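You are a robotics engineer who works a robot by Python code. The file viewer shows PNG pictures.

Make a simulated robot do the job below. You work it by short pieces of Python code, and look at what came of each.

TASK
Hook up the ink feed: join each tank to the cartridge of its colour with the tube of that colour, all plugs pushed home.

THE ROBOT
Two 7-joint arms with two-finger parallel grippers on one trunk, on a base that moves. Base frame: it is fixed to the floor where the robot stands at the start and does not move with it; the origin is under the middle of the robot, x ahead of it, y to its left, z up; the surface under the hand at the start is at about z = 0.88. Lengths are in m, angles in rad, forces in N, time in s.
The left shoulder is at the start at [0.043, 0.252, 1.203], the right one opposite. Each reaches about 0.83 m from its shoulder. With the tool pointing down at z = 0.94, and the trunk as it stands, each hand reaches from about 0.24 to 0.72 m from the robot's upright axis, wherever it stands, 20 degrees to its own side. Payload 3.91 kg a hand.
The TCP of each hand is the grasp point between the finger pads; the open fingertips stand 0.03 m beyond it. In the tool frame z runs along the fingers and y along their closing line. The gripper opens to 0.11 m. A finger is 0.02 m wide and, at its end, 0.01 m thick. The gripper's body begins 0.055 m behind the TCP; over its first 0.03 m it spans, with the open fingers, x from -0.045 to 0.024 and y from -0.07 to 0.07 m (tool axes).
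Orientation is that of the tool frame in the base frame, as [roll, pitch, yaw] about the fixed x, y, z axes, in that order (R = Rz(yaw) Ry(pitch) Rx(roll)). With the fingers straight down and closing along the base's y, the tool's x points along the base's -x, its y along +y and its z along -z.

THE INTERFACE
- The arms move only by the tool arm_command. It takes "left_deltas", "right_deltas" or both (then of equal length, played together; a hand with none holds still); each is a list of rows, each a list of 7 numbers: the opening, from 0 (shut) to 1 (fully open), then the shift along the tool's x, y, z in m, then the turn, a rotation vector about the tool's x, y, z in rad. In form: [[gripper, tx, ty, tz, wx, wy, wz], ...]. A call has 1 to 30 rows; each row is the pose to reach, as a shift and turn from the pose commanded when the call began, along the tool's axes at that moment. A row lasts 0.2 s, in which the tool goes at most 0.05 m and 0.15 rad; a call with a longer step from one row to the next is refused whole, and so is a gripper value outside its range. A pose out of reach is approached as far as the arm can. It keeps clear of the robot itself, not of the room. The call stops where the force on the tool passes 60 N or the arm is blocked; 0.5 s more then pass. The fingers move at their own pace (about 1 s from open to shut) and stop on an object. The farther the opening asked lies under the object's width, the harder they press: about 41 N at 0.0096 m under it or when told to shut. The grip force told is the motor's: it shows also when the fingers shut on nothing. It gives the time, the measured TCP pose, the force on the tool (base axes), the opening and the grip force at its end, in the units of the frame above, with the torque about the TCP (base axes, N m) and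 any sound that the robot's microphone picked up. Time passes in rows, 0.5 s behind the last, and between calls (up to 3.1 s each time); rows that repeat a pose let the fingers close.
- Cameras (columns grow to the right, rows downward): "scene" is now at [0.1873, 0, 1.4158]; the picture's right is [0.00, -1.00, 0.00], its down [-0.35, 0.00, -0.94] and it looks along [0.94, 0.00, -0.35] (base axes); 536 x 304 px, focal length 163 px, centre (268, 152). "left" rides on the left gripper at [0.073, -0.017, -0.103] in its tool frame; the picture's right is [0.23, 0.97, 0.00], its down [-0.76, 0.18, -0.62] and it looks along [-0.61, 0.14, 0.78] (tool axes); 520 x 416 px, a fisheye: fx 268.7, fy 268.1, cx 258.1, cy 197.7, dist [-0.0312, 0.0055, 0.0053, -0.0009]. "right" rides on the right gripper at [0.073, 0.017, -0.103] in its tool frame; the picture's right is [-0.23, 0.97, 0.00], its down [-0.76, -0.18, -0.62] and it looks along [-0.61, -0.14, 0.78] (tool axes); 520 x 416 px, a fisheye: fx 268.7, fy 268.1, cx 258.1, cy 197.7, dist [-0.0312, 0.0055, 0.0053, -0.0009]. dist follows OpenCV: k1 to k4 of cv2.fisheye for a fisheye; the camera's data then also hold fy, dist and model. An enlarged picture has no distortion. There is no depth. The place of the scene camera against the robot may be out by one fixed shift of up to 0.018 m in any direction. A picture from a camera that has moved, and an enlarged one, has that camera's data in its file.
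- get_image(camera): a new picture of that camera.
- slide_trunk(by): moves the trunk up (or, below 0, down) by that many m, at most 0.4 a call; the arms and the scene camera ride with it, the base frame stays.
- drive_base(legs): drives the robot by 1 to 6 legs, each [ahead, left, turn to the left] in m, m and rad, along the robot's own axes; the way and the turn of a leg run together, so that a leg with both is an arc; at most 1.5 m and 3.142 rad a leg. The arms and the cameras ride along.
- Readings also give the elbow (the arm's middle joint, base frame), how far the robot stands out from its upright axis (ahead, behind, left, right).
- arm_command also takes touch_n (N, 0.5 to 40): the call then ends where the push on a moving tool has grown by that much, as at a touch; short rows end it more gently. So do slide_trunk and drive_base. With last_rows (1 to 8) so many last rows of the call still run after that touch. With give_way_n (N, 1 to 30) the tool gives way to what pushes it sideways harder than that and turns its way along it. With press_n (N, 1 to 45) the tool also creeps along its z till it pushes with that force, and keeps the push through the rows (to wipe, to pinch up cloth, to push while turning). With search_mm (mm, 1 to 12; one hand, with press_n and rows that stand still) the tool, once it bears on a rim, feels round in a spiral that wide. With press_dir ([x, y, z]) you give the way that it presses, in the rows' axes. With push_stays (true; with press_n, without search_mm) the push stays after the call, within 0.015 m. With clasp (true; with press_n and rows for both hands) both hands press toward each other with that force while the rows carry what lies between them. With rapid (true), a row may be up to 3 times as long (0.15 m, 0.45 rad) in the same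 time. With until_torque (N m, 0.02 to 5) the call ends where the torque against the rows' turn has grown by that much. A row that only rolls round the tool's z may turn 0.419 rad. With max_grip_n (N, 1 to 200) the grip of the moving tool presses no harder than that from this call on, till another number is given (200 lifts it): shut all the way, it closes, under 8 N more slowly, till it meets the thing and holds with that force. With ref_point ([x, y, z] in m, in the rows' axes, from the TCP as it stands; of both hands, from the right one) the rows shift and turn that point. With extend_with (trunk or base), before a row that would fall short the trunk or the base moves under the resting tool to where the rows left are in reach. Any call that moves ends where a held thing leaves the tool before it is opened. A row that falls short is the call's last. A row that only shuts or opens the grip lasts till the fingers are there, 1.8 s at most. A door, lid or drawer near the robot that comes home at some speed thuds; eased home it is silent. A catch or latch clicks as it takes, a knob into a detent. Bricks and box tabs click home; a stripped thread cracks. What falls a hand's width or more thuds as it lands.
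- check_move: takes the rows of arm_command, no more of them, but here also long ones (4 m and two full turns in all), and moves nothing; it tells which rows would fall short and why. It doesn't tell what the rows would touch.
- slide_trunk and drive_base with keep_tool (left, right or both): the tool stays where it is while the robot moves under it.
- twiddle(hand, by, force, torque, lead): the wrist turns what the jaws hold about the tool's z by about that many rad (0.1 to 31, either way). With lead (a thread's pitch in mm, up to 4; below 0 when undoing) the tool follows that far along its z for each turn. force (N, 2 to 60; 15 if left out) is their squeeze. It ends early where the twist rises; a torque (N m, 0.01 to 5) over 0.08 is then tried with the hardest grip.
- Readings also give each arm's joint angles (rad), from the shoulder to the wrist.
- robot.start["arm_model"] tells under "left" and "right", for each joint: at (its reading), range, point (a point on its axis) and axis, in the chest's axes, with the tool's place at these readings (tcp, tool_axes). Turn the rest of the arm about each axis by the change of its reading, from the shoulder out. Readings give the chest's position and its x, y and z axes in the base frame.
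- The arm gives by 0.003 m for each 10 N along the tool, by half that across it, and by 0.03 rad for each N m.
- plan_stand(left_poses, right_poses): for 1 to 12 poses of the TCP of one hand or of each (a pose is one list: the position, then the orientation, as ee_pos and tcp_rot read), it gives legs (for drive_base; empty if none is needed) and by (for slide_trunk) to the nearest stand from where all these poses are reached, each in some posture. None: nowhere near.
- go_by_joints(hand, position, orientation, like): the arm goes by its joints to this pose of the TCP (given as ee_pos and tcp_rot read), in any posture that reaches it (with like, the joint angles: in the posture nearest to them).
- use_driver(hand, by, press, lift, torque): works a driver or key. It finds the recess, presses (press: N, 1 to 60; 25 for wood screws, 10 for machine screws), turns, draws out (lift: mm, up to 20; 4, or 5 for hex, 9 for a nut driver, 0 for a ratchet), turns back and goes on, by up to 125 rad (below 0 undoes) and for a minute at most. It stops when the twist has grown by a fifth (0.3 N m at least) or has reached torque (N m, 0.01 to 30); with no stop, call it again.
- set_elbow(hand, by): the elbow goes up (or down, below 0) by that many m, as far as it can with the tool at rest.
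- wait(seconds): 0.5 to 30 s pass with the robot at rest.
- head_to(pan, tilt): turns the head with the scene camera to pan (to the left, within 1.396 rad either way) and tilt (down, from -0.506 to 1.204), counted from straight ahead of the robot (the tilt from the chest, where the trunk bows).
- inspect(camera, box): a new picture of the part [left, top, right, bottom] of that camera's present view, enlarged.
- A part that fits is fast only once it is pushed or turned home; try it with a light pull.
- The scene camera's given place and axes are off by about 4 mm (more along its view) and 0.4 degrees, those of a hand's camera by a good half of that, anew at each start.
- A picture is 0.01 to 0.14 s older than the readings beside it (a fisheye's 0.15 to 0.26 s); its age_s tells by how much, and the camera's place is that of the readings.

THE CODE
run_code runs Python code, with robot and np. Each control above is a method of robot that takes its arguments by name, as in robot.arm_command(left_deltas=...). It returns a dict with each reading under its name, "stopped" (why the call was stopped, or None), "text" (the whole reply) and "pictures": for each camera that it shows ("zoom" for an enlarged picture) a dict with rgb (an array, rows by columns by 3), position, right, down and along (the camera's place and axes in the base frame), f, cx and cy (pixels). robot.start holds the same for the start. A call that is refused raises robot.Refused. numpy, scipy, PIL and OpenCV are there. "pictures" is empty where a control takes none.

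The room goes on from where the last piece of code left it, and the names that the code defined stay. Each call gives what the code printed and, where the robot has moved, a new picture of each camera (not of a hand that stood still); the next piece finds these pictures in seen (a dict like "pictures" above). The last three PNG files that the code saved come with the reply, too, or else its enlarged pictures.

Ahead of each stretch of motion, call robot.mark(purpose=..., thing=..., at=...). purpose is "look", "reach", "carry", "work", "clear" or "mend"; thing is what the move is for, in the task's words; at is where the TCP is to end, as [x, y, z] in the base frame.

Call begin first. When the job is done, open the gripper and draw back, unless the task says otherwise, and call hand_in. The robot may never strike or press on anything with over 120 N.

Request:
begin()

```text
The code runs in /workdir/runs/start0.
clock: 0.0
left_ee_pos: [0.2725, 0.1188, 1.3203]
left_tcp_rot: [-3.141, 0.002, -3.141]
left_contact_force: [-1.0, -0.6, 0.5]
left_wrist_torque: [0.0, 0.0, -0.02]
left_width: 0.1099
left_finger_force: 0.1
left_joint angles: [2.398, 0.501, -1.054, 1.963, -0.808, 2.011, -1.377]
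left_elbow: [0.304, 0.3867, 1.3632]
right_ee_pos: [0.4128, -0.1254, 1.2615]
right_tcp_rot: [-3.141, 0.002, 3.141]
right_contact_force: [-0.4, 0.3, 0.2]
right_wrist_torque: [0.01, 0.0, 0.01]
right_width: 0.1099
right_finger_force: 0.1
right_joint angles: [2.402, 0.536, -1.447, 1.721, 2.068, -1.861, 1.286]
right_elbow: [0.3057, -0.3961, 1.3486]
trunk travel left (down, up): [-0.459, 0.055]
robot x, y, heading: [0.0002, 0.0006, 0.002]
stands out: [0.459, 0.28, 0.462, 0.464]
chest position: [0.0231, 0.0001, 1.2091]
chest axes: [[0.945, 0.0, -0.3269], [0.0, 1.0, 0.0], [0.3269, 0.0, 0.945]]
head pan, tilt: [0.0, 0.358]
at 0 s; pictures: scene, right, left
```

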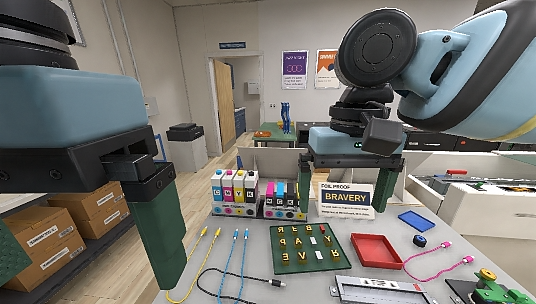

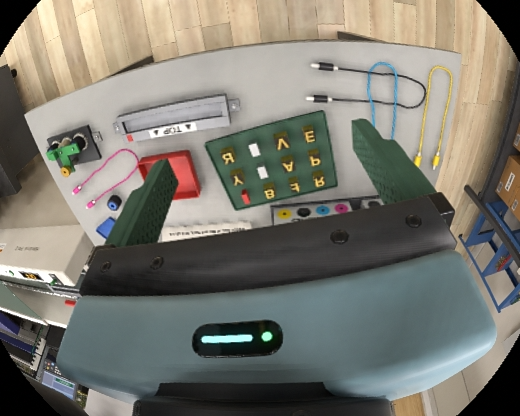

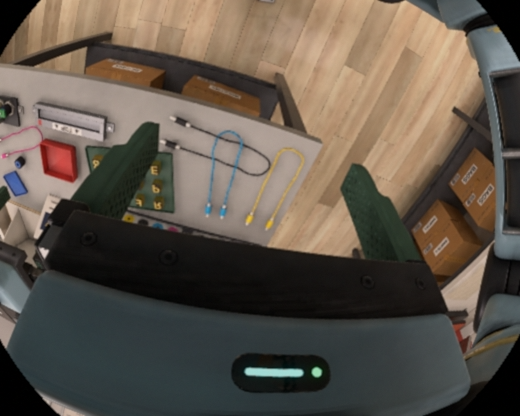

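```python
print(robot.start.keys())
for k,p in robot.start['pictures'].items():
    print(k,{a:(b if a!='rgb' else b.shape) for a,b in p.items()})
print(robot.start['arm_model'])
r=robot.inspect(camera='scene',box=[200,150,320,230])
print(r['text'])
r=robot.inspect(camera='scene',box=[160,210,300,304])
r=robot.inspect(camera='scene',box=[380,220,500,304])
```

```text
dict_keys(['stopped', 'text', 'clock', 'left_ee_pos', 'left_tcp_rot', 'left_contact_force', 'left_wrist_torque', 'left_width', 'left_finger_force', 'left_joint angles', 'left_elbow', 'right_ee_pos', 'right_tcp_rot', 'right_contact_force', 'right_wrist_torque', 'right_width', 'right_finger_force', 'right_joint angles', 'right_elbow', 'trunk travel left (down, up)', 'robot x, y, heading', 'stands out', 'chest position', 'chest axes', 'head pan, tilt', 'pictures', 'arm_model'])
scene {'position': array([0.1873, 0.    , 1.4158]), 'right': array([ 0., -1.,  0.]), 'down': array([-0.351 ,  0.    , -0.9364]), 'along': array([ 0.9364,  0.    , -0.351 ]), 'f': 163.0, 'cx': 268.0, 'cy': 152.0, 'age_s': 0.044, 'rgb': (304, 536, 3)}
right {'position': array([ 0.3398, -0.1073,  1.3641]), 'right': array([ 2.273e-01,  9.738e-01, -4.000e-04]), 'down': array([ 0.7613, -0.1775,  0.6236]), 'along': array([ 0.6073, -0.142 , -0.7817]), 'f': 268.7, 'cx': 258.1, 'cy': 197.7, 'fy': 268.1, 'dist': array([-0.0312,  0.0055,  0.0053, -0.0009]), 'model': 'fisheye', 'age_s': 0.181, 'rgb': (416, 520, 3)}
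left {'position': array([0.2005, 0.1031, 1.4231]), 'right': array([-0.2287,  0.9735, -0.002 ]), 'down': array([0.7597, 0.1797, 0.625 ]), 'along': array([ 0.6088,  0.1414, -0.7806]), 'f': 268.7, 'cx': 258.1, 'cy': 197.7, 'fy': 268.1, 'dist': array([-0.0312,  0.0055,  0.0053, -0.0009]), 'model': 'fisheye', 'age_s': 0.182, 'rgb': (416, 520, 3)}
{'left': {'at': [2.39773, 0.50021, -1.05453, 1.96419, -0.80844, 2.00975, -1.37724], 'range': [[-1.15192, 2.96706], [-0.40143, 2.56563], [-2.56563, 2.56563], [0.03491, 2.51327], [-2.86234, 2.86234], [-2.00713, 2.00713], [-3.00197, 3.00197]], 'point': [[0.02, 0.182, 0.0], [0.02, 0.252, 0.0], [0.0793, 0.2999, 0.0645], [0.2153, 0.3887, 0.2341], [0.2011, 0.3058, 0.2933], [0.1379, 0.1202, 0.3653], [0.156, 0.1202, 0.3133]], 'axis': [[0.0, -1.0, 0.0], [-0.7359, 0.0, 0.6771], [-0.5942, -0.4795, -0.6457], [0.8003, -0.4332, -0.4147], [0.3025, 0.8887, -0.3446], [0.9272, -0.1905, 0.3227], [-0.3287, -0.0002, 0.9444]], 'slides': [False, False, False, False, False, False, False], 'tcp': [0.2004, 0.1202, 0.1858], 'tool_axes': [[-0.9444, -0.0019, -0.3287], [-0.0019, 1.0, -0.0004], [0.3287, 0.0002, -0.9444]]}, 'right': {'at': [2.40157, 0.53669, -1.4467, 1.72055, 2.06822, -1.86052, 1.28561], 'range': [[-1.15192, 2.96706], [-0.40143, 2.56563], [-2.56563, 2.56563], [0.03491, 2.51327], [-2.86234, 2.86234], [-2.00713, 2.00713], [-3.00197, 3.00197]], 'point': [[0.02, -0.182, 0.0], [0.02, -0.252, 0.0], [0.0779, -0.303, 0.0634], [0.2204, -0.3966, 0.225], [0.2545, -0.3175, 0.2811], [0.2882, -0.1254, 0.3559], [0.3063, -0.1254, 0.304]], 'axis': [[0.0, -1.0, 0.0], [0.7385, 0.0, -0.6742], [0.5795, -0.5112, 0.6347], [-0.7755, -0.1064, 0.6223], [0.1614, 0.9195, 0.3584], [0.9064, -0.2817, 0.3147], [0.3279, 0.0, -0.9447]], 'slides': [False, False, False, False, False,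 False, False], 'tcp': [0.3506, -0.1254, 0.1765], 'tool_axes': [[-0.9447, 0.0003, -0.3279], [0.0003, 1.0, 0.0001], [0.3279, 0.0, -0.9447]]}}
3.80 times; it has an f, cx and cy of its own
at 0 s; pictures: 002_zoom.png, 003_zoom.png, 004_zoom.png
```

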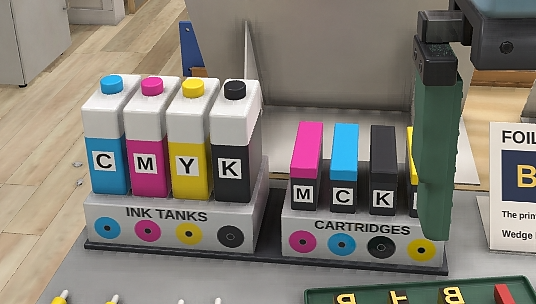

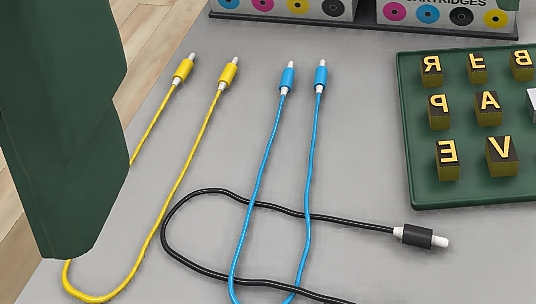

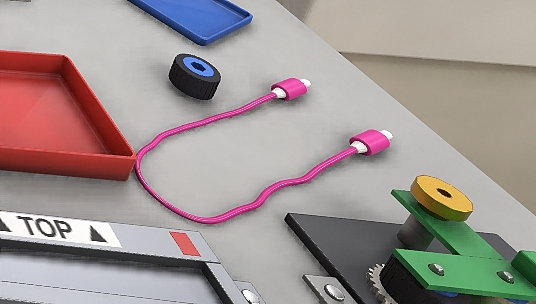

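```python
from PIL import Image
Z={}
Z['s_tank']=robot.inspect(camera='scene',box=[205,190,265,224])['pictures']['zoom']
Z['s_cart']=robot.inspect(camera='scene',box=[255,190,315,224])['pictures']['zoom']
Z['r_port']=robot.inspect(camera='right',box=[260,170,400,250])['pictures']['zoom']
for k,p in Z.items():
    print(k,{a:(b if a!='rgb' else b.shape) for a,b in p.items()})
```

```text
s_tank {'position': array([0.1873, 0.    , 1.4158]), 'right': array([ 0., -1.,  0.]), 'down': array([-0.351 ,  0.    , -0.9364]), 'along': array([ 0.9364,  0.    , -0.351 ]), 'f': 1456.1, 'cx': 562.8, 'cy': -339.3, 'age_s': 0.044, 'rgb': (304, 536, 3)}
s_cart {'position': array([0.1873, 0.    , 1.4158]), 'right': array([ 0., -1.,  0.]), 'down': array([-0.351 ,  0.    , -0.9364]), 'along': array([ 0.9364,  0.    , -0.351 ]), 'f': 1456.1, 'cx': 116.1, 'cy': -339.3, 'age_s': 0.044, 'rgb': (304, 536, 3)}
r_port {'position': array([ 0.3398, -0.1073,  1.3641]), 'right': array([ 2.273e-01,  9.738e-01, -4.000e-04]), 'down': array([ 0.7613, -0.1775,  0.6236]), 'along': array([ 0.6073, -0.142 , -0.7817]), 'f': 878.8, 'cx': -6.3, 'cy': 213.3, 'age_s': 0.181, 'rgb': (520, 520, 3)}
at 0 s; pictures: 005_zoom.png, 006_zoom.png, 007_zoom.png
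```

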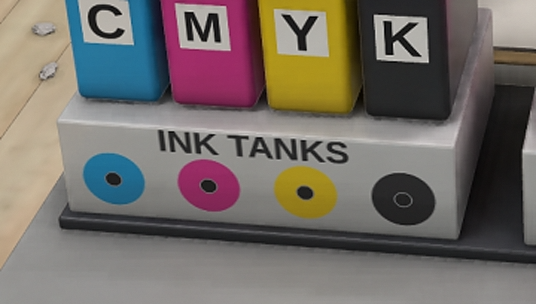

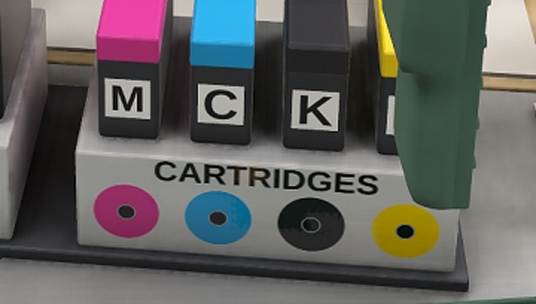

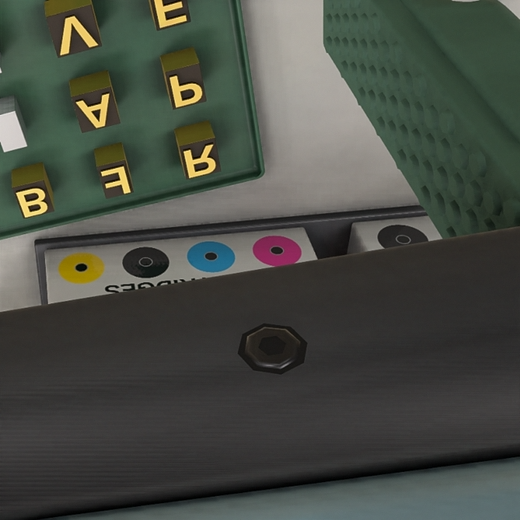

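```python
Z['r_tubes']=robot.inspect(camera='right',box=[295,45,475,185])['pictures']['zoom']
Z['l_tubes']=robot.inspect(camera='left',box=[150,100,330,245])['pictures']['zoom']
Z['r_mag']=robot.inspect(camera='right',box=[40,120,180,235])['pictures']['zoom']
for k,p in Z.items():
    print(k,{a:(b if a!='rgb' else b.shape) for a,b in p.items()})
```

```text
s_tank {'position': array([0.1873, 0.    , 1.4158]), 'right': array([ 0., -1.,  0.]), 'down': array([-0.351 ,  0.    , -0.9364]), 'along': array([ 0.9364,  0.    , -0.351 ]), 'f': 1456.1, 'cx': 562.8, 'cy': -339.3, 'age_s': 0.044, 'rgb': (304, 536, 3)}
s_cart {'position': array([0.1873, 0.    , 1.4158]), 'right': array([ 0., -1.,  0.]), 'down': array([-0.351 ,  0.    , -0.9364]), 'along': array([ 0.9364,  0.    , -0.351 ]), 'f': 1456.1, 'cx': 116.1, 'cy': -339.3, 'age_s': 0.044, 'rgb': (304, 536, 3)}
r_port {'position': array([ 0.3398, -0.1073,  1.3641]), 'right': array([ 2.273e-01,  9.738e-01, -4.000e-04]), 'down': array([ 0.7613, -0.1775,  0.6236]), 'along': array([ 0.6073, -0.142 , -0.7817]), 'f': 878.8, 'cx': -6.3, 'cy': 213.3, 'age_s': 0.181, 'rgb': (520, 520, 3)}
r_tubes {'position': array([ 0.3398, -0.1073,  1.3641]), 'right': array([ 2.273e-01,  9.738e-01, -4.000e-04]), 'down': array([ 0.7613, -0.1775,  0.6236]), 'along': array([ 0.6073, -0.142 , -0.7817]), 'f': 447.8, 'cx': -62.2, 'cy': 475.8, 'age_s': 0.181, 'rgb': (520, 520, 3)}
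l_tubes {'position': array([0.2005, 0.1031, 1.4231]), 'right': array([-0.2287,  0.9735, -0.002 ]), 'down': array([0.7597, 0.1797, 0.625 ]), 'along': array([ 0.6088,  0.1414, -0.7806]), 'f': 701.6, 'cx': 316.7, 'cy': 336.8, 'age_s': 0.182, 'rgb': (520, 520, 3)}
r_mag {'position': array([ 0.3398, -0.1073,  1.3641]), 'right': array([ 2.273e-01,  9.738e-01, -4.000e-04]), 'down': array([ 0.7613, -0.1775,  0.6236]), 'along': array([ 0.6073, -0.142 , -0.7817]), 'f': 623.2, 'cx': 707.0, 'cy': 327.6, 'age_s': 0.181, 'rgb': (520, 520, 3)}
at 0 s; pictures: 008_zoom.png, 009_zoom.png, 010_zoom.png
```

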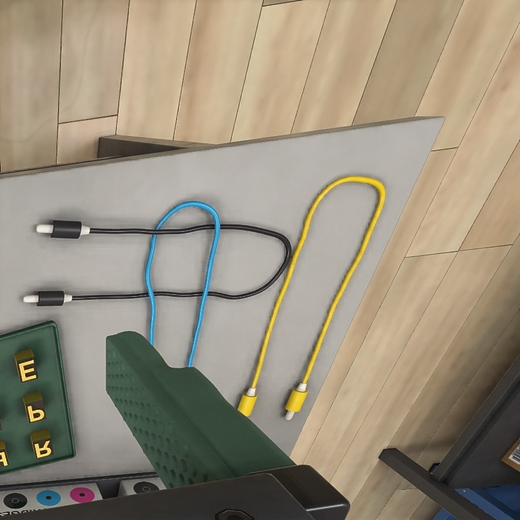

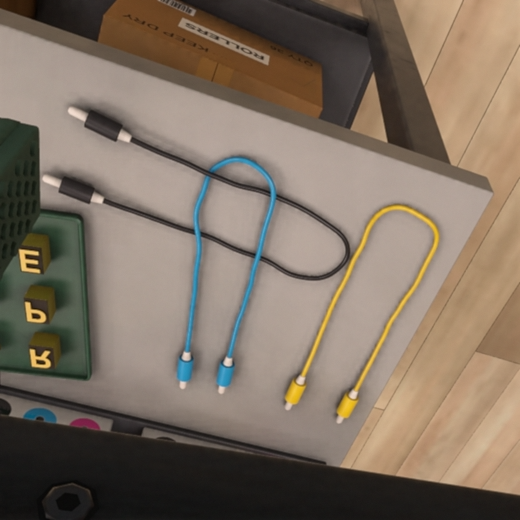

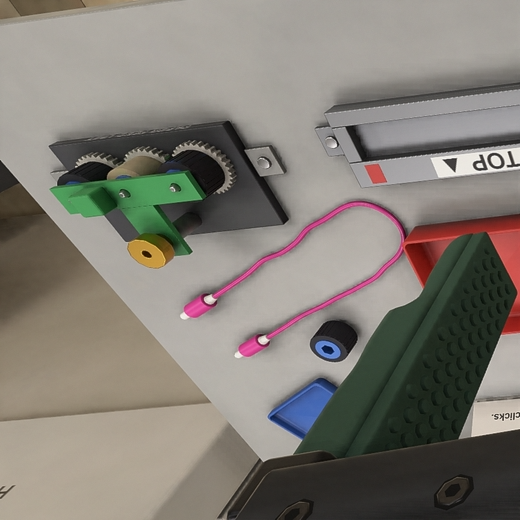

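```python
import cv2
from scipy.spatial.transform import Rotation as Rot
np.set_printoptions(precision=4,suppress=True,linewidth=160)
def ray(p,u,v):
    if p.get('model')=='fisheye':
        K=np.array([[p['f'],0,p['cx']],[0,p['fy'],p['cy']],[0,0,1.]])
        x,y=cv2.fisheye.undistortPoints(np.array([[[u,v]]],float),K,np.array(p['dist'],float))[0,0]
    else:
        x=(u-p['cx'])/p['f'];y=(v-p['cy'])/p['f']
    d=x*np.array(p['right'])+y*np.array(p['down'])+np.array(p['along'])
    return np.array(p['position']),d/np.linalg.norm(d)
def proj(p,X):
    d=np.array(X)-p['position']
    c=np.array([d@p['right'],d@p['down'],d@p['along']])
    if p.get('model')=='fisheye':
        r=np.hypot(c[0],c[1]);th=np.arctan2(r,c[2]);k=p['dist']
        td=th*(1+k[0]*th**2+k[1]*th**4+k[2]*th**6+k[3]*th**8)
        return np.array([p['cx']+p['f']*td*c[0]/r,p['cy']+p['fy']*td*c[1]/r])
    return np.array([p['cx']+p['f']*c[0]/c[2],p['cy']+p['f']*c[1]/c[2]])
def onz(p,u,v,z):
    o,d=ray(p,u,v);return o+d*(z-o[2])/d[2]
def tri(*obs):
    A=np.zeros((3,3));b=np.zeros(3);L=[]
    for p,u,v in obs:
        o,d=ray(p,u,v);M=np.eye(3)-np.outer(d,d);A+=M;b+=M@o;L.append((o,M))
    X=np.linalg.solve(A,b)
    return X,np.array([np.linalg.norm(M@(X-o)) for o,M in L])
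Z['s_tubes']=robot.inspect(camera='scene',box=[160,210,300,304])['pictures']['zoom']
Z['s_mag']=robot.inspect(camera='scene',box=[380,220,500,304])['pictures']['zoom']
Z['s_racks']=robot.inspect(camera='scene',box=[200,150,320,230])['pictures']['zoom']
print('yellow L',tri((Z['s_tubes'],184,69),(Z['l_tubes'],347,406),(Z['r_tubes'],296,401)))
print('yellow R',tri((Z['s_tubes'],228,73),(Z['l_tubes'],295,392),(Z['r_tubes'],246,404)))
print('cy L',tri((Z['s_tubes'],287,78),(Z['l_tubes'],225,376)))
print('cy R',tri((Z['s_tubes'],320,76),(Z['l_tubes'],185,371)))
print('k far',tri((Z['s_tubes'],417,236),(Z['l_tubes'],77,190),(Z['r_tubes'],51,298)))
print('k near',tri((Z['l_tubes'],103,125),(Z['r_tubes'],66,229)))
print('k far hand only',tri((Z['l_tubes'],77,190),(Z['r_tubes'],51,298)))
print('yL hand only',tri((Z['l_tubes'],347,406),(Z['r_tubes'],296,401)))
print('m1',tri((Z['s_mag'],289,89),(Z['r_mag'],252,347)))
print('m2',tri((Z['s_mag'],369,142),(Z['r_mag'],198,307)))
for n,a,b in [('cM',(126,212),(277,250)),('cC',(218,218),(211,256)),('cK',(311,225),(145,262)),('cY',(404,232),(81,268))]:
    print(n,tri((Z['s_cart'],*a),(Z['r_port'],*b)))
print('tK',tri((Z['s_tank'],403,200),(Z['r_port'],402,239)))
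```

```text
yellow L (array([0.6981, 0.2555, 0.8846]), array([0.0066, 0.0058, 0.0017]))
yellow R (array([0.6884, 0.1969, 0.8871]), array([0.0062, 0.0059, 0.0027]))
cy L (array([0.6526, 0.1195, 0.92  ]), array([0.0056, 0.0056]))
cy R (array([0.6543, 0.0816, 0.9211]), array([0.0055, 0.0055]))
k far (array([ 0.5039, -0.0269,  0.8924]), array([0.0063, 0.0046, 0.0019]))
k near (array([ 0.4442, -0.0103,  0.898 ]), array([0.0003, 0.0003]))
k far hand only (array([ 0.5035, -0.0284,  0.9   ]), array([0.0003, 0.0003]))
yL hand only (array([0.6966, 0.251 , 0.8903]), array([0.0024, 0.0024]))
m1 (array([ 0.6388, -0.6639,  0.8743]), array([0.0035, 0.0035]))
m2 (array([ 0.5824, -0.6825,  0.8734]), array([0.0036, 0.0036]))
cM (array([ 0.7841, -0.0049,  0.8923]), array([0.0004, 0.0004]))
cC (array([ 0.7768, -0.0512,  0.8948]), array([0.0004, 0.0004]))
cK (array([ 0.7721, -0.0976,  0.8945]), array([0.0004, 0.0004]))
cY (array([ 0.7671, -0.1431,  0.8948]), array([0.0005, 0.0005]))
tK (array([0.7991, 0.0834, 0.8867]), array([0.0003, 0.0003]))
at 0 s; pictures: 011_zoom.png, 012_zoom.png, 013_zoom.png
```

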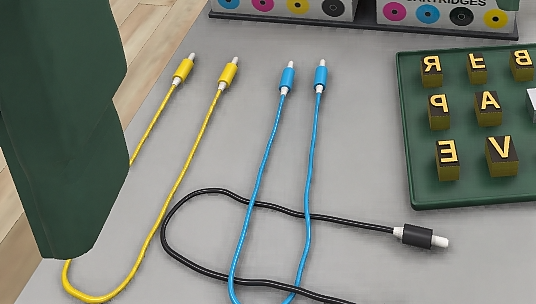

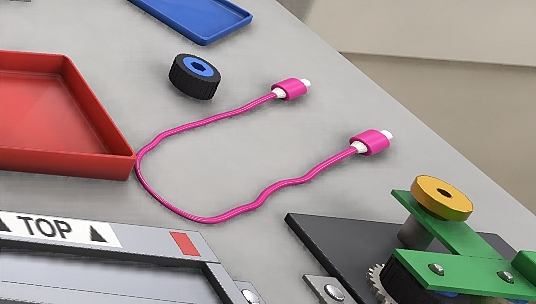

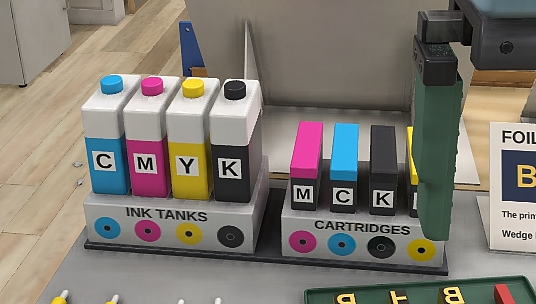

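```python
Z['s_p1']=robot.inspect(camera='scene',box=[196,220,256,254])['pictures']['zoom']
Z['r_k']=robot.inspect(camera='right',box=[298,56,348,106])['pictures']['zoom']
Z['l_p']=robot.inspect(camera='left',box=[198,165,282,240])['pictures']['zoom']
```

```text
at 0 s; pictures: 014_zoom.png, 015_zoom.png, 016_zoom.png
```

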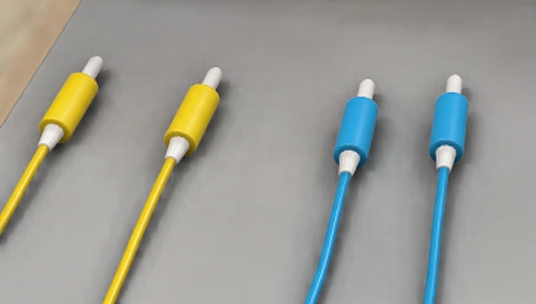

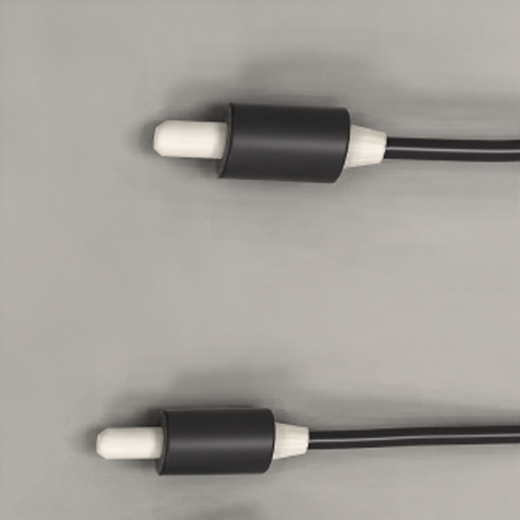

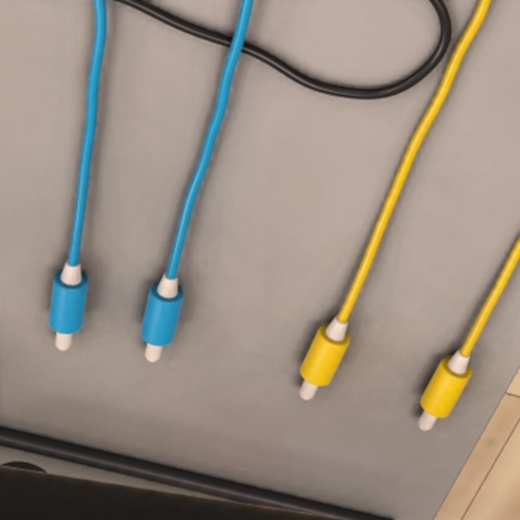

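```python
Z['s_tray']=robot.inspect(camera='scene',box=[260,215,370,280])['pictures']['zoom']
Z['r_tray']=robot.inspect(camera='right',box=[195,100,350,225])['pictures']['zoom']
Z['l_tray']=robot.inspect(camera='left',box=[30,95,190,235])['pictures']['zoom']
```

```text
at 0 s; pictures: 017_zoom.png, 018_zoom.png, 019_zoom.png
```

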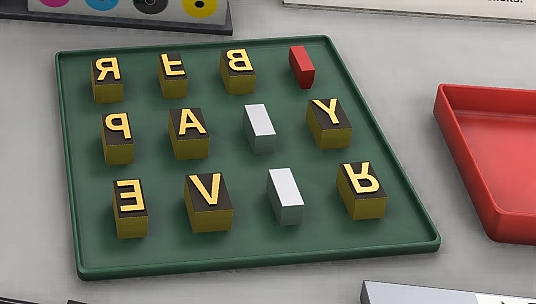

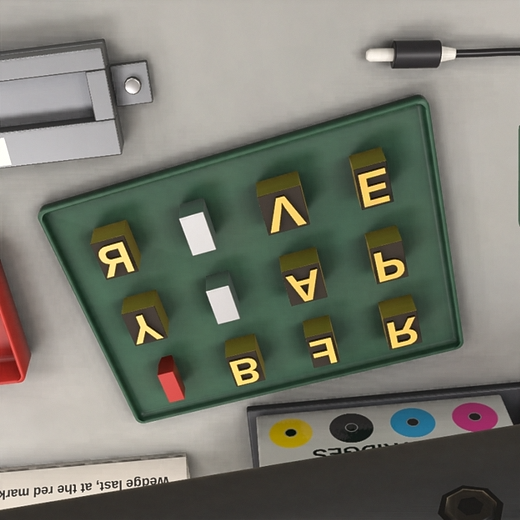

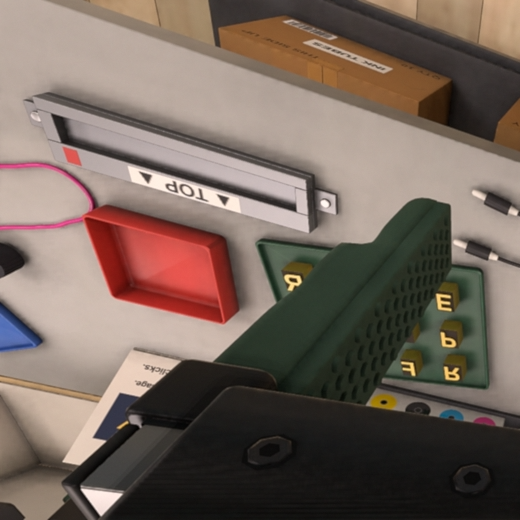

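```python
from scipy.optimize import least_squares
def adj(p,e):
    q=dict(p);R=Rot.from_rotvec(e[3:]).as_matrix()
    q['position']=np.array(p['position'])+e[:3]
    for k in('right','down','along'):q[k]=R@np.array(p[k])
    return q
obs={
'yLtip':[('s_p1',96,60),('l_p',425,426)],
'yRtip':[('s_p1',216,71),('l_p',305,396)],
'cLtip':[('s_p1',367,83),('l_p',152,357)],
'cRtip':[('s_p1',454,78),('l_p',63,346)],
'yLb':[('s_p1',44,147),('l_p',463,353),('r_tubes',304,383)],
'yRb':[('s_p1',170,160),('l_p',342,320),('r_tubes',253,387)],
'cLb':[('s_p1',346,173),('l_p',171,278)],
'cRb':[('s_p1',443,168),('l_p',74,265)],
'kNtip':[('r_k',155,138),('l_tubes',69,110)],
'kNb':[('r_k',386,148),('l_tubes',131,139)],
'kFtip':[('r_k',97,443),('l_tubes',43,178),('s_tubes',448,244)],
'kFb':[('r_k',309,439),('l_tubes',103,200),('s_tubes',394,231)],
'tr1':[('s_tray',80,274),('r_tray',426,98),('l_tray',481,269)],
'tr2':[('s_tray',56,53),('r_tray',462,345),('l_tray',488,386)],
'tr3':[('s_tray',328,37),('r_tray',138,420)],
'tr4':[('s_tray',439,243),('r_tray',41,210),('l_tray',258,241)],
'E':[('s_tray',129,195),('r_tray',374,187),('l_tray',444,301)],
'R':[('s_tray',107,69),('r_tray',402,333),('l_tray',452,374)],
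'R2':[('s_tray',361,177),('r_tray',117,260)],
'screw':[('r_tray',132,86),('l_tray',325,203)],
'screw2':[('r_mag',332,143),('l_tray',36,117)],
'cM':[('s_cart',126,212),('r_port',277,250),('l_tray',484,425)],
'cC':[('s_cart',218,218),('r_port',211,256),('l_tray',452,417)],
'cK':[('s_cart',311,225),('r_port',145,262),('l_tray',418,410)],
'cY':[('s_cart',404,232),('r_port',81,268),('l_tray',385,402)],
'tK':[('s_tank',403,200),('r_port',402,239)],
'm1b':[('s_mag',273,95),('r_mag',271,336)],
'm2b':[('s_mag',352,151),('r_mag',217,295)],
'm1tip':[('s_mag',309,82),('r_mag',236,356)],
'm2tip':[('s_mag',391,134),('r_mag',181,317)],
}
names=list(obs)
X0=np.array([tri(*[(Z[c],u,v) for c,u,v in obs[n]])[0] for n in names])
plugpts=[i for i,n in enumerate(names) if n.endswith('tip') or n.endswith('b')]
def res(x):
    E={'s':x[0:6],'l':x[6:12],'r':x[12:18]};zp=x[18];X=x[19:].reshape(-1,3);r=[]
    for i,n in enumerate(names):
        for c,u,v in obs[n]:
            q=adj(Z[c],E[c[0]]);r+=list((proj(q,X[i])-[u,v])/max(1.0,q['f']/700))
    r+=list(E['s'][:3]/0.01)+list(E['s'][3:]/0.005)
    for k in 'lr':r+=list(E[k][:3]/0.002)+list(E[k][3:]/0.003)
    r+=list((X[plugpts,2]-zp)/0.001)
    return np.array(r)
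sol=least_squares(res,np.r_[np.zeros(18),0.89,X0.ravel()],loss='soft_l1')
x=sol.x;print(sol.cost,x[:19])
E0={'s':x[0:6],'l':x[6:12],'r':x[12:18]}
P0={n:X for n,X in zip(names,x[19:].reshape(-1,3))}
for n in names:print(n,P0[n])
for k in['yL','yR','cL','cR','kN','kF','m1','m2']:
    d=P0[k+'tip']-P0[k+'b'];print(k,np.linalg.norm(d),np.degrees(np.arctan2(d[1],d[0])))
```

```text
14.725771839185958 [ 0.0084 -0.0082 -0.0023  0.0081 -0.002  -0.0001  0.0007  0.0014 -0.0037  0.0013  0.0014  0.0006 -0.001  -0.001   0.0049 -0.0015 -0.0008  0.0001  0.887 ]
yLtip [0.7235 0.2514 0.8869]
yRtip [0.7167 0.1934 0.8869]
cLtip [0.7089 0.1221 0.887 ]
cRtip [0.7114 0.0827 0.887 ]
yLb [0.675  0.2567 0.8869]
yRb [0.6677 0.1996 0.8869]
cLb [0.6609 0.1229 0.8869]
cRb [0.6631 0.0817 0.8869]
kNtip [ 0.4406 -0.0359  0.8869]
kNb [0.4537 0.0131 0.8872]
kFtip [ 0.5031 -0.0556  0.8869]
kFb [ 0.5133 -0.0064  0.8872]
tr1 [ 0.5349 -0.0247  0.8881]
tr2 [ 0.7221 -0.0109  0.8872]
tr3 [ 0.7361 -0.257   0.8905]
tr4 [ 0.5508 -0.2674  0.8919]
E [ 0.5753 -0.0613  0.9062]
R [ 0.6894 -0.0539  0.9035]
R2 [ 0.5887 -0.2277  0.9056]
screw [ 0.49   -0.19    0.8864]
screw2 [ 0.4602 -0.443   0.892 ]
cM [ 0.7721 -0.009   0.9098]
cC [ 0.7684 -0.0538  0.9086]
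cK [ 0.7636 -0.0992  0.9087]
cY [ 0.762  -0.1441  0.9055]
tK [0.7837 0.0757 0.9073]
m1b [ 0.6257 -0.6258  0.887 ]
m2b [ 0.5696 -0.6418  0.8869]
m1tip [ 0.6407 -0.6776  0.8869]
m2tip [ 0.5849 -0.695   0.887 ]
yL 0.04878588701859285 -6.161261149168204
yR 0.049401495837053035 -7.183458509769209
cL 0.04799863501027915 -0.8979659314177257
cR 0.04833196403302026 1.1575464695346545
kN 0.050662598630881135 -104.97881400263302
kF 0.050176878409388136 -101.73946547069913
m1 0.0539274942868392 -73.89898525221034
m2 0.055327198771057136 -73.93470567443744
at 0 s; pictures: none, as the robot has not moved
```

```python
ZA={k:adj(p,E0[k[0]]) for k,p in Z.items()}
S0={}
for n,uv in [('tC',(114,179)),('tM',(208,186)),('tY',(305,193)),('tK',(403,200))]:
    S0[n]=onz(ZA['s_tank'],*uv,0.908)
for n,uv in [('cM',(126,212)),('cC',(218,218)),('cK',(311,225)),('cY',(404,232))]:
    S0[n]=onz(ZA['s_cart'],*uv,0.908)
for n in S0:print(n,S0[n])
d=S0['tC']-S0['cY'];yawR=np.arctan2(d[1],d[0])-np.pi/2;print(np.degrees(yawR))
nrm=np.array([np.cos(yawR),np.sin(yawR),0])
def onplane(p,u,v,X,n):
    o,d=ray(p,u,v);return o+d*((X-o)@n)/(d@n)
for nm,uv in [('rack top front',(84,200)),('rack bottom',(88,241))]:
    print(nm,onplane(ZA['s_racks'],*uv,S0['tC'],nrm))
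top=onplane(ZA['s_racks'],84,200,S0['tC'],nrm)[2]
tb=onz(ZA['s_racks'],110,196,top);print('tank bottom front',tb,(tb-S0['tC'])@nrm)
print('tank top front',onplane(ZA['s_racks'],101,108,tb,nrm))
print('cart top',onplane(ZA['s_racks'],303,172,tb,nrm))
print('plate front',onz(ZA['s_racks'],84,249,0.88),onz(ZA['s_racks'],449,277,0.88))
print('table edge',onz(ZA['r_tubes'],440,121,0.88),onz(ZA['r_tubes'],0,178,0.88),onz(ZA['r_mag'],50,32,0.88),onz(ZA['r_mag'],0,155,0.88),onz(ZA['r_mag'],260,460,0.88))
def path(c,pts,z=0.883):
    P=np.array([onz(ZA[c],u,v,z) for u,v in pts]);print(P[:,:2].round(3).tolist(),np.linalg.norm(np.diff(P,axis=0),axis=1).sum());return P
Ty=path('l_tubes',[(356,391),(380,340),(410,292),(437,243),(430,220),(400,207),(373,220),(352,265),(328,320),(303,375)])
Tc=path('l_tubes',[(229,358),(245,300),(260,250),(274,195),(262,170),(236,158),(212,168),(197,215),(198,260),(187,351)])
Tk=path('l_tubes',[(131,139),(190,165),(270,193),(320,217),(347,245),(340,268),(312,277),(280,268),(220,242),(160,217),(103,200)])
Tm=path('r_mag',[(217,295),(262,260),(298,240),(320,217),(360,203),(390,215),(404,240),(380,275),(330,300),(271,336)])
print('roller',onz(ZA['r_mag'],333,345,0.895),'red tray corner',onz(ZA['r_mag'],403,243,0.905))
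print('press',onz(ZA['r_mag'],287,222,0.885),onz(ZA['r_mag'],230,122,0.885),tri((ZA['r_mag'],147,253),(ZA['s_mag'],443,192)),tri((ZA['r_mag'],176,188),(ZA['s_mag'],437,269)))
print('sign',onz(ZA['r_tray'],187,457,0.88))
```

```text
tC [0.7999 0.2249 0.908 ]
tM [0.7943 0.1756 0.908 ]
tY [0.7886 0.1255 0.908 ]
tK [0.7831 0.0756 0.908 ]
cM [ 0.7738 -0.0091  0.908 ]
cC [ 0.7692 -0.0541  0.908 ]
cK [ 0.764 -0.099  0.908]
cY [ 0.7588 -0.1433  0.908 ]
-6.370759371991222
rack top front [0.8026 0.249  0.9468]
rack bottom [0.803  0.252  0.8863]
tank bottom front [0.8098 0.2203 0.9468] 0.010293810354676487
tank top front [0.8094 0.2166 1.0662]
cart top [ 0.7841 -0.0101  0.997 ]
plate front [0.7965 0.2556 0.88  ] [ 0.748  -0.1749  0.88  ]
table edge [0.4383 0.3084 0.88  ] [ 0.3934 -0.0635  0.88  ] [ 0.3423 -0.6021  0.88  ] [ 0.4105 -0.7241  0.88  ] [ 0.7972 -0.7726  0.88  ]
[[0.679, 0.259], [0.608, 0.264], [0.546, 0.275], [0.491, 0.282], [0.47, 0.268], [0.464, 0.239], [0.482, 0.22], [0.53, 0.215], [0.596, 0.208], [0.67, 0.2]] 0.4598933206042006
[[0.665, 0.123], [0.591, 0.127], [0.534, 0.131], [0.478, 0.132], [0.458, 0.118], [0.452, 0.096], [0.465, 0.078], [0.512, 0.072], [0.557, 0.078], [0.666, 0.081]] 0.458294350189027
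[[0.456, 0.012], [0.467, 0.06], [0.477, 0.129], [0.489, 0.175], [0.511, 0.205], [0.536, 0.205], [0.551, 0.182], [0.548, 0.152], [0.534, 0.095], [0.521, 0.041], [0.516, -0.008]] 0.44945725734961556
[[0.572, -0.646], [0.547, -0.578], [0.536, -0.533], [0.52, -0.499], [0.516, -0.457], [0.532, -0.438], [0.557, -0.44], [0.587, -0.481], [0.602, -0.544], [0.628, -0.629]] 0.4537037753694527
roller [ 0.6452 -0.5636  0.895 ] red tray corner [ 0.5501 -0.427   0.905 ]
press [ 0.5169 -0.5288  0.885 ] [ 0.4287 -0.5159  0.885 ] (array([ 0.4909, -0.5932,  0.9536]), array([0.0001, 0.0001])) (array([ 0.4553, -0.5548,  0.9297]), array([0.0004, 0.0004]))
sign [ 0.7922 -0.2327  0.88  ]
at 0 s; pictures: none, as the robot has not moved
```

```python
def RM(rpy):return Rot.from_euler('xyz',rpy).as_matrix()
st=robot.start
def draw(p,pts,fn,sc=1,lines=None):
    im=cv2.resize(np.ascontiguousarray(p['rgb']),None,fx=sc,fy=sc,interpolation=cv2.INTER_CUBIC)
    for X in pts:
        u=(proj(p,X)+0.5)*sc-0.5
        if np.all(np.abs(u)<5000):cv2.circle(im,(int(round(u[0])),int(round(u[1]))),2,(255,0,0),-1)
    Image.fromarray(im).save(fn)
def fpts(pos,R,w):
    return [pos+R@np.array([sx*0.01,sy*w/2,z]) for sx in(-1,1) for sy in(-1,1) for z in(0.03,0.02,0.01,0,-0.01,-0.02)]
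pr=np.array(st['right_ee_pos']);Rr=RM(st['right_tcp_rot']);pl=np.array(st['left_ee_pos']);Rl=RM(st['left_tcp_rot'])
zz=robot.inspect(camera='right',box=[330,100,470,240])['pictures']['zoom']
draw(zz,fpts(pr,Rr,0.11),'a.png',1.5)
zz=robot.inspect(camera='scene',box=[280,90,430,230])['pictures']['zoom']
draw(adj(zz,E0['s']),fpts(pr,Rr,0.11)+[pr+Rr@np.array([0.073,0.017,-0.103])],'b.png',2)
zz=robot.inspect(camera='scene',box=[0,40,260,304])['pictures']['zoom']
draw(adj(zz,E0['s']),fpts(pl,Rl,0.11),'c.png',2)
```

```text
at 0 s; pictures: a.png, b.png, c.png
```

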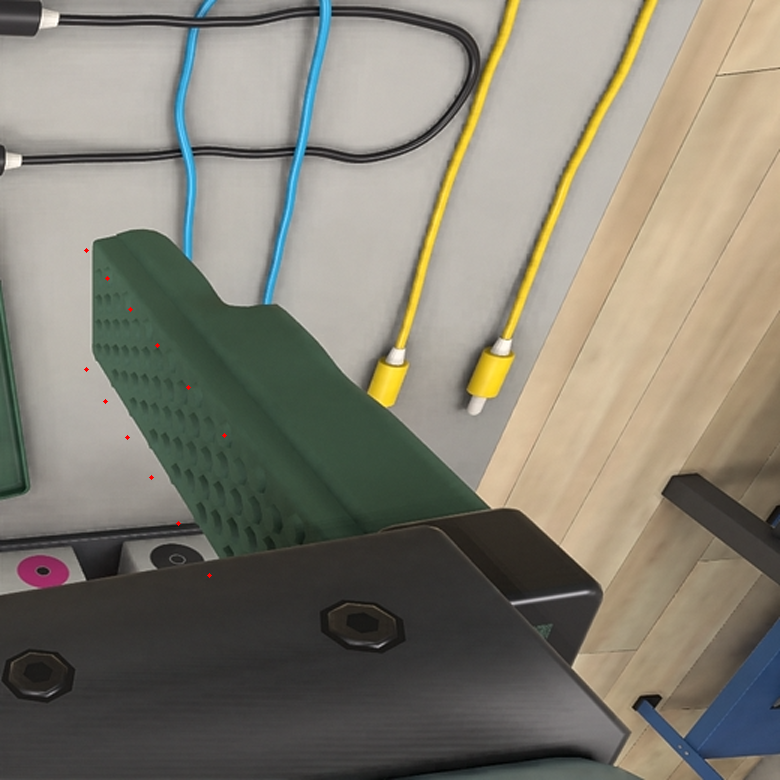

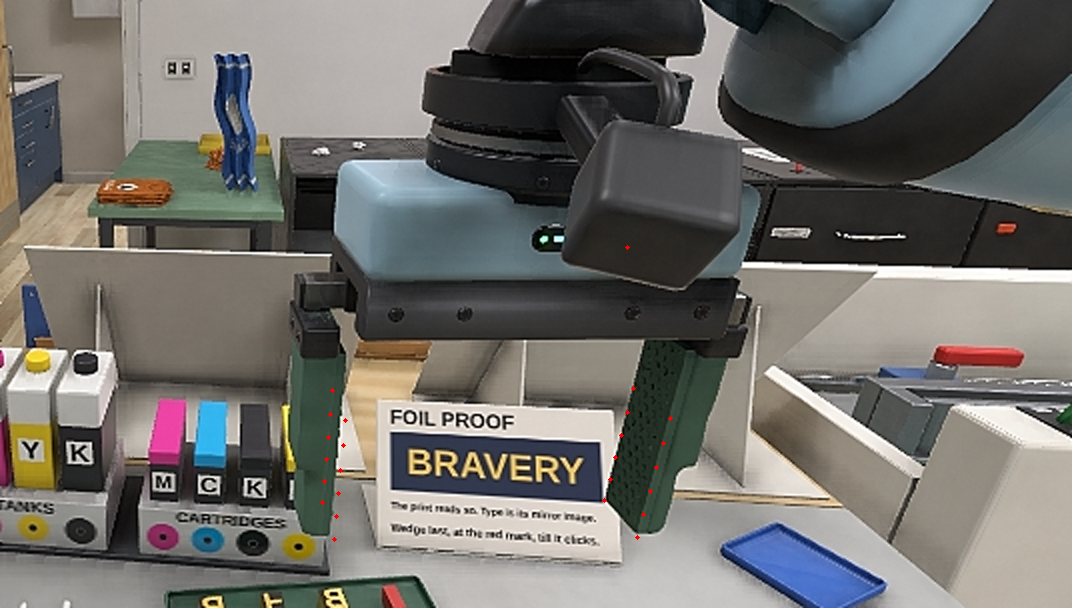

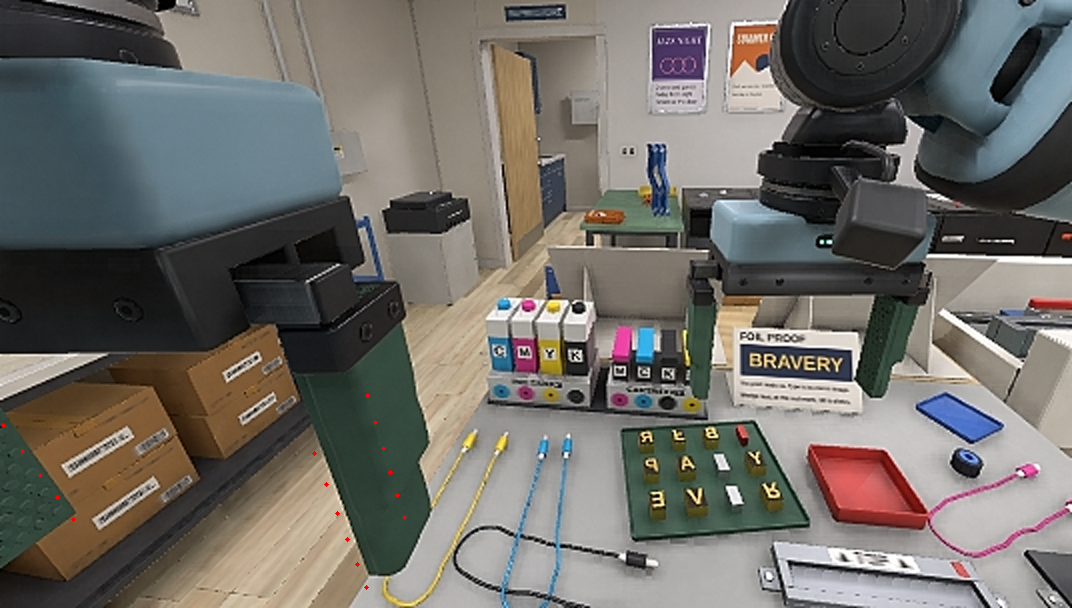

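```python
robot.mark(purpose='look',thing='tubes and the table edge',at=list(st['right_ee_pos']))
r=robot.head_to(pan=0.0,tilt=0.9)
print(r['text'])
p=robot.get_image(camera='scene')['pictures']['scene']
print({a:b for a,b in p.items() if a!='rgb'})
z1=robot.inspect(camera='scene',box=[130,150,400,304])['pictures']['zoom']
z2=robot.inspect(camera='left',box=[160,0,360,140])['pictures']['zoom']
```

```text
clock: 1.0
left_ee_pos: [0.2725, 0.1188, 1.3203]
left_tcp_rot: [-3.141, 0.002, -3.141]
left_contact_force: [0.0, 0.0, 1.2]
left_wrist_torque: [-0.03, 0.0, 0.0]
left_width: 0.1099
left_finger_force: 0.1
left_joint angles: [2.398, 0.501, -1.054, 1.963, -0.808, 2.011, -1.377]
left_elbow: [0.3033, 0.3906, 1.3586]
right_ee_pos: [0.4128, -0.1255, 1.2615]
right_tcp_rot: [-3.141, 0.002, 3.141]
right_contact_force: [0.8, 0.2, 0.4]
right_wrist_torque: [0.01, -0.01, -0.04]
right_width: 0.1099
right_finger_force: 0.0
right_joint angles: [2.402, 0.538, -1.447, 1.721, 2.068, -1.861, 1.286]
right_elbow: [0.3057, -0.3961, 1.3486]
trunk travel left (down, up): [-0.459, 0.055]
robot x, y, heading: [0.0002, 0.0006, 0.002]
stands out: [0.459, 0.28, 0.462, 0.464]
chest position: [0.023, 0.0001, 1.2091]
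chest axes: [[0.945, 0.0, -0.3269], [0.0, 1.0, 0.0], [0.3269, 0.0, 0.945]]
head pan, tilt: [0.0, 0.387]
cut short: leg 1
{'position': array([0.1868, 0.    , 1.4125]), 'right': array([ 0., -1.,  0.]), 'down': array([-0.3783,  0.    , -0.9257]), 'along': array([ 0.9257,  0.    , -0.3783]), 'f': 163.0, 'cx': 268.0, 'cy': 152.0, 'age_s': 0.032}
at 1 s; pictures: scene, 025_zoom.png, 026_zoom.png
```

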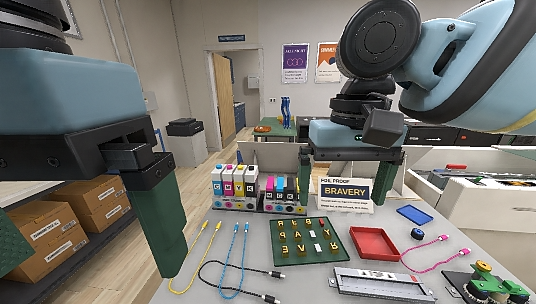

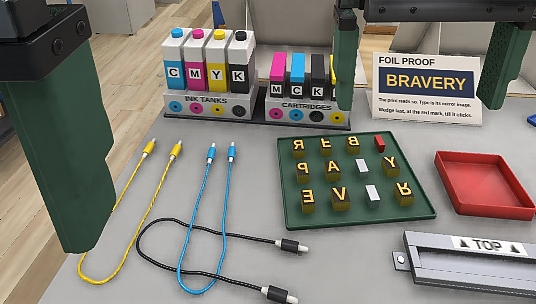

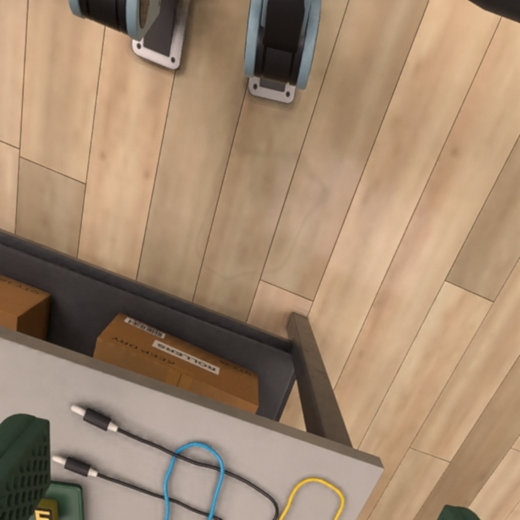

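```python
print(r['stopped'])
print('foot',onz(z2,272,102,0.0),onz(z2,158,68,0.0),'leg',onz(z2,298,315,0.0),'shelf',onz(z2,150,290,0.18))
def Rtool(yaw,t):
    c,s=np.cos(yaw),np.sin(yaw)
    z=np.array([np.sin(t)*c,np.sin(t)*s,-np.cos(t)]);y=np.array([-s,c,0]);return np.c_[np.cross(y,z),y,z]
def rpy(R):return list(Rot.from_matrix(R).as_euler('xyz'))
T=np.radians(30)
def gpose(C,yaw,t=T,fw=0.0135,dn=0.0245):
    f=np.array([np.cos(yaw),np.sin(yaw),0]);return np.array(C)-fw*f+[0,0,dn],Rtool(yaw,t)
def plug0(k):
    d=P0[k+'tip']-P0[k+'b'];yaw=np.arctan2(d[1],d[0]);d/=np.linalg.norm(d)
    return P0[k+'b']+d*0.021,yaw
def L(pose):return [float(v) for v in list(pose[0])+rpy(pose[1])]
sock=lambda n:gpose(S0[n]-0.013*nrm,yawR)
lp=[L(gpose(*plug0(k))) for k in('cL','yL','kF')]+[L(sock(n)) for n in('tC','tM','tY','tK')]
rp=[L(gpose(*plug0(k))) for k in('cR','yR','kN')]+[L(sock(n)) for n in('cC','cM','cY','cK')]
print(robot.plan_stand(left_poses=lp,right_poses=rp)['text'])
print(robot.plan_stand(left_poses=[L(gpose(*plug0('m1')))],right_poses=[L(gpose(*plug0('m2')))])['text'])
```

```text
None
foot [0.1013 0.1142 0.    ] [ 0.1047 -0.1176  0.    ] leg [0.4701 0.2769 0.    ] shelf [ 0.4616 -0.067   0.18  ]
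legs: [[0.225, 0.075, 0.0]]
by: 0.0
legs: [[0.225, -0.375, 0.0], [0.0, 0.0, -0.262]]
by: 0.0
at 1 s; pictures: scene
```

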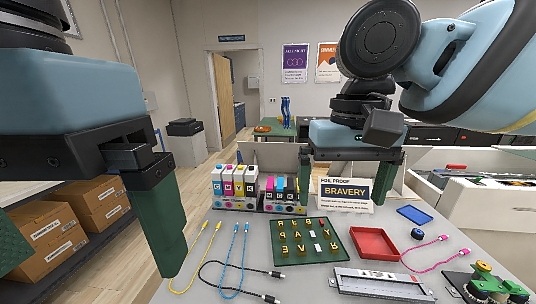

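```python
AM=st['arm_model']
def fk(h,q,cp,cR):
    m=AM[h];Rm=np.eye(3);t=np.zeros(3);pts=[];axs=[]
    for i in range(7):
        a=np.array(m['axis'][i]);a=a/np.linalg.norm(a);p=np.array(m['point'][i])
        pts.append(cp+cR@(Rm@p+t));axs.append(cR@Rm@a)
        Ri=Rot.from_rotvec(a*(q[i]-m['at'][i])).as_matrix()
        t=Rm@(p-Ri@p)+t;Rm=Rm@Ri
    return cp+cR@(Rm@np.array(m['tcp'])+t),cR@Rm@np.array(m['tool_axes']).T,np.array(pts),np.array(axs)
cp0=np.array(st['chest position']);cR0=np.array(st['chest axes']).T
for h in('left','right'):
    p,R,pts,_=fk(h,st[h+'_joint angles'],cp0,cR0);print(p,st[h+'_ee_pos'],rpy(R),pts[3],st[h+'_elbow'])
def chest(bx,by,bh,dz=0):
    Rz=Rot.from_euler('z',bh).as_matrix();return np.array([bx,by,dz])+Rz@cp0,Rz@cR0
def ik(h,q0,pos,R,cp,cR,it=60):
    q=np.array(q0,float);rg=np.array(AM[h]['range']);mid=rg.mean(1);half=(rg[:,1]-rg[:,0])/2
    for k in range(it):
        p,Rc,pts,axs=fk(h,q,cp,cR)
        e=np.r_[pos-p,0.3*Rot.from_matrix(R@Rc.T).as_rotvec()]
        J=np.r_[np.cross(axs,p-pts).T,0.3*axs.T]
        Ji=J.T@np.linalg.inv(J@J.T+1e-4*np.eye(6))
        g=-0.1*((q-mid)/half)**5
        dq=Ji@e+((np.eye(7)-Ji@J)@g if k<it-8 else 0)
        q=np.clip(q+np.clip(dq,-.2,.2),rg[:,0],rg[:,1])
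    return q,np.linalg.norm(e),pts[3]
def follow(h,q,poses,cp,cR,n=6):
    out=[]
    for pos,R in poses:
        p0,R0,_,_=fk(h,q,cp,cR);w=Rot.from_matrix(R@R0.T).as_rotvec()
        for s in np.linspace(0,1,n+1)[1:]:
            q,e,el=ik(h,q,p0+s*(pos-p0),Rot.from_rotvec(s*w).as_matrix()@R0,cp,cR,it=14 if s<1 else 30)
        out.append((q,e,el))
    return out
for b in[(0.15,0.07,-0.11),(0.17,0.06,-0.11)]:
    cp,cR=chest(*b);print(b)
    for h,seq in[('right',['cR','cC','yR','cY','kF','cK','kN','cK','cM']),('left',['cL','tC','yL','tY','kF','tK','kN','tM'])]:
        poses=[sock(n) if n in S0 else gpose(*plug0(n)) for n in seq]
        for n,(q,e,el) in zip(seq,follow(h,st[h+'_joint angles'],poses,cp,cR)):print(h,n,q.round(2),round(e,4),el.round(2))
```

```text
[0.2734 0.1207 1.3196] [0.2725, 0.1188, 1.3203] [np.float64(-3.141592546192859), np.float64(0.0017522062682360229), np.float64(-3.1383717995393505)] [0.3029 0.389  1.36  ] [0.304, 0.3867, 1.3632]
[ 0.412  -0.1252  1.2613] [0.4128, -0.1254, 1.2615] [np.float64(-3.1402772090915927), np.float64(0.0014354005877590392), np.float64(-3.1414909628993084)] [ 0.305  -0.3963  1.3498] [0.3057, -0.3961, 1.3486]
(0.15, 0.07, -0.11)
right cR [ 1.74  0.05 -1.76  1.52  0.88 -1.29  1.5 ] 0.0 [ 0.49 -0.21  1.14]
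right cC [ 1.69  0.31 -1.58  1.46  0.87 -1.29  1.26] 0.0 [ 0.47 -0.29  1.13]
right yR [ 1.58 -0.35 -1.58  1.02  0.74 -1.42  1.46] 0.0 [ 0.46 -0.07  1.11]
right cY [ 1.62  0.54 -1.48  1.6   0.85 -1.28  1.14] 0.0 [ 0.44 -0.36  1.12]
right kF [ 1.56  0.1  -1.59  1.7   1.28 -2.01  3.  ] 0.0867 [ 0.48 -0.22  1.09]
right cK [ 1.78  0.42 -1.71  1.54  0.95 -1.19  1.29] 0.0 [ 0.46 -0.33  1.16]
right kN [ 1.5   0.06 -1.59  1.84  1.33 -2.01  3.  ] 0.1651 [ 0.47 -0.21  1.07]
right cK [ 1.78  0.42 -1.71  1.54  0.95 -1.19  1.29] 0.0 [ 0.46 -0.33  1.16]
right cM [ 1.68  0.18 -1.57  1.36  0.86 -1.31  1.28] 0.0 [ 0.48 -0.25  1.13]
left cL [ 1.84  0.5  -1.88  1.9  -2.29  1.29 -1.45] 0.0 [0.54 0.42 1.17]
left tC [ 1.82  0.72 -1.77  1.65 -2.14  1.05 -2.01] 0.0 [0.51 0.48 1.17]
left yL [ 1.69  0.92 -1.71  2.02 -2.34  1.16 -1.85] 0.0 [0.46 0.54 1.15]
left tY [ 1.8   0.48 -1.74  1.58 -2.18  1.16 -1.87] 0.0 [0.54 0.41 1.17]
left kF [ 2.04  0.28 -2.11  1.94 -1.62  0.53 -3.  ] 0.0509 [0.55 0.35 1.23]
left tK [ 1.87  0.34 -1.84  1.5  -2.12  1.13 -1.78] 0.0 [0.55 0.36 1.18]
left kN [ 2.05  0.3  -2.14  2.14 -1.88  0.54 -2.92] 0.0 [0.55 0.35 1.23]
left tM [ 1.84  0.6  -1.8   1.63 -2.15  1.09 -1.91] 0.0 [0.53 0.45 1.18]
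(0.17, 0.06, -0.11)
right cR [ 1.75  0.04 -1.78  1.57  0.87 -1.32  1.56] 0.0 [ 0.51 -0.21  1.14]
right cC [ 1.69  0.32 -1.6   1.54  0.86 -1.32  1.33] 0.0 [ 0.49 -0.3   1.13]
right yR [ 1.58 -0.36 -1.6   1.07  0.74 -1.46  1.51] 0.0 [ 0.48 -0.08  1.11]
right cY [ 1.63  0.56 -1.51  1.69  0.84 -1.3   1.22] 0.0 [ 0.45 -0.38  1.12]
right kF [ 1.54  0.08 -1.59  1.74  1.29 -2.01  3.  ] 0.1091 [ 0.49 -0.23  1.08]
right cK [ 1.78  0.43 -1.72  1.63  0.93 -1.23  1.36] 0.0 [ 0.48 -0.34  1.16]
right kN [ 1.49  0.03 -1.61  1.87  1.36 -2.01  3.  ] 0.1867 [ 0.49 -0.21  1.07]
right cK [ 1.79  0.43 -1.73  1.63  0.93 -1.22  1.36] 0.0 [ 0.48 -0.34  1.16]
right cM [ 1.68  0.19 -1.59  1.44  0.85 -1.34  1.35] 0.0 [ 0.5  -0.26  1.13]
left cL [ 1.83  0.53 -1.89  1.98 -2.32  1.32 -1.41] 0.0 [0.55 0.42 1.17]
left tC [ 1.81  0.78 -1.76  1.75 -2.18  1.08 -1.97] 0.0 [0.52 0.49 1.17]
left yL [ 1.66  0.98 -1.69  2.09 -2.37  1.18 -1.83] 0.0 [0.47 0.54 1.15]
left tY [ 1.79  0.54 -1.73  1.68 -2.21  1.19 -1.82] 0.0 [0.55 0.42 1.16]
left kF [ 2.07  0.28 -2.15  2.03 -1.73  0.5  -3.  ] 0.0113 [0.57 0.34 1.24]
left tK [ 1.85  0.39 -1.82  1.61 -2.17  1.17 -1.73] 0.0 [0.57 0.37 1.18]
left kN [ 2.03  0.32 -2.14  2.22 -1.99  0.57 -2.81] 0.0 [0.57 0.35 1.23]
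left tM [ 1.82  0.66 -1.78  1.73 -2.19  1.12 -1.88] 0.0 [0.54 0.46 1.17]
at 1 s; pictures: none, as the robot has not moved
```

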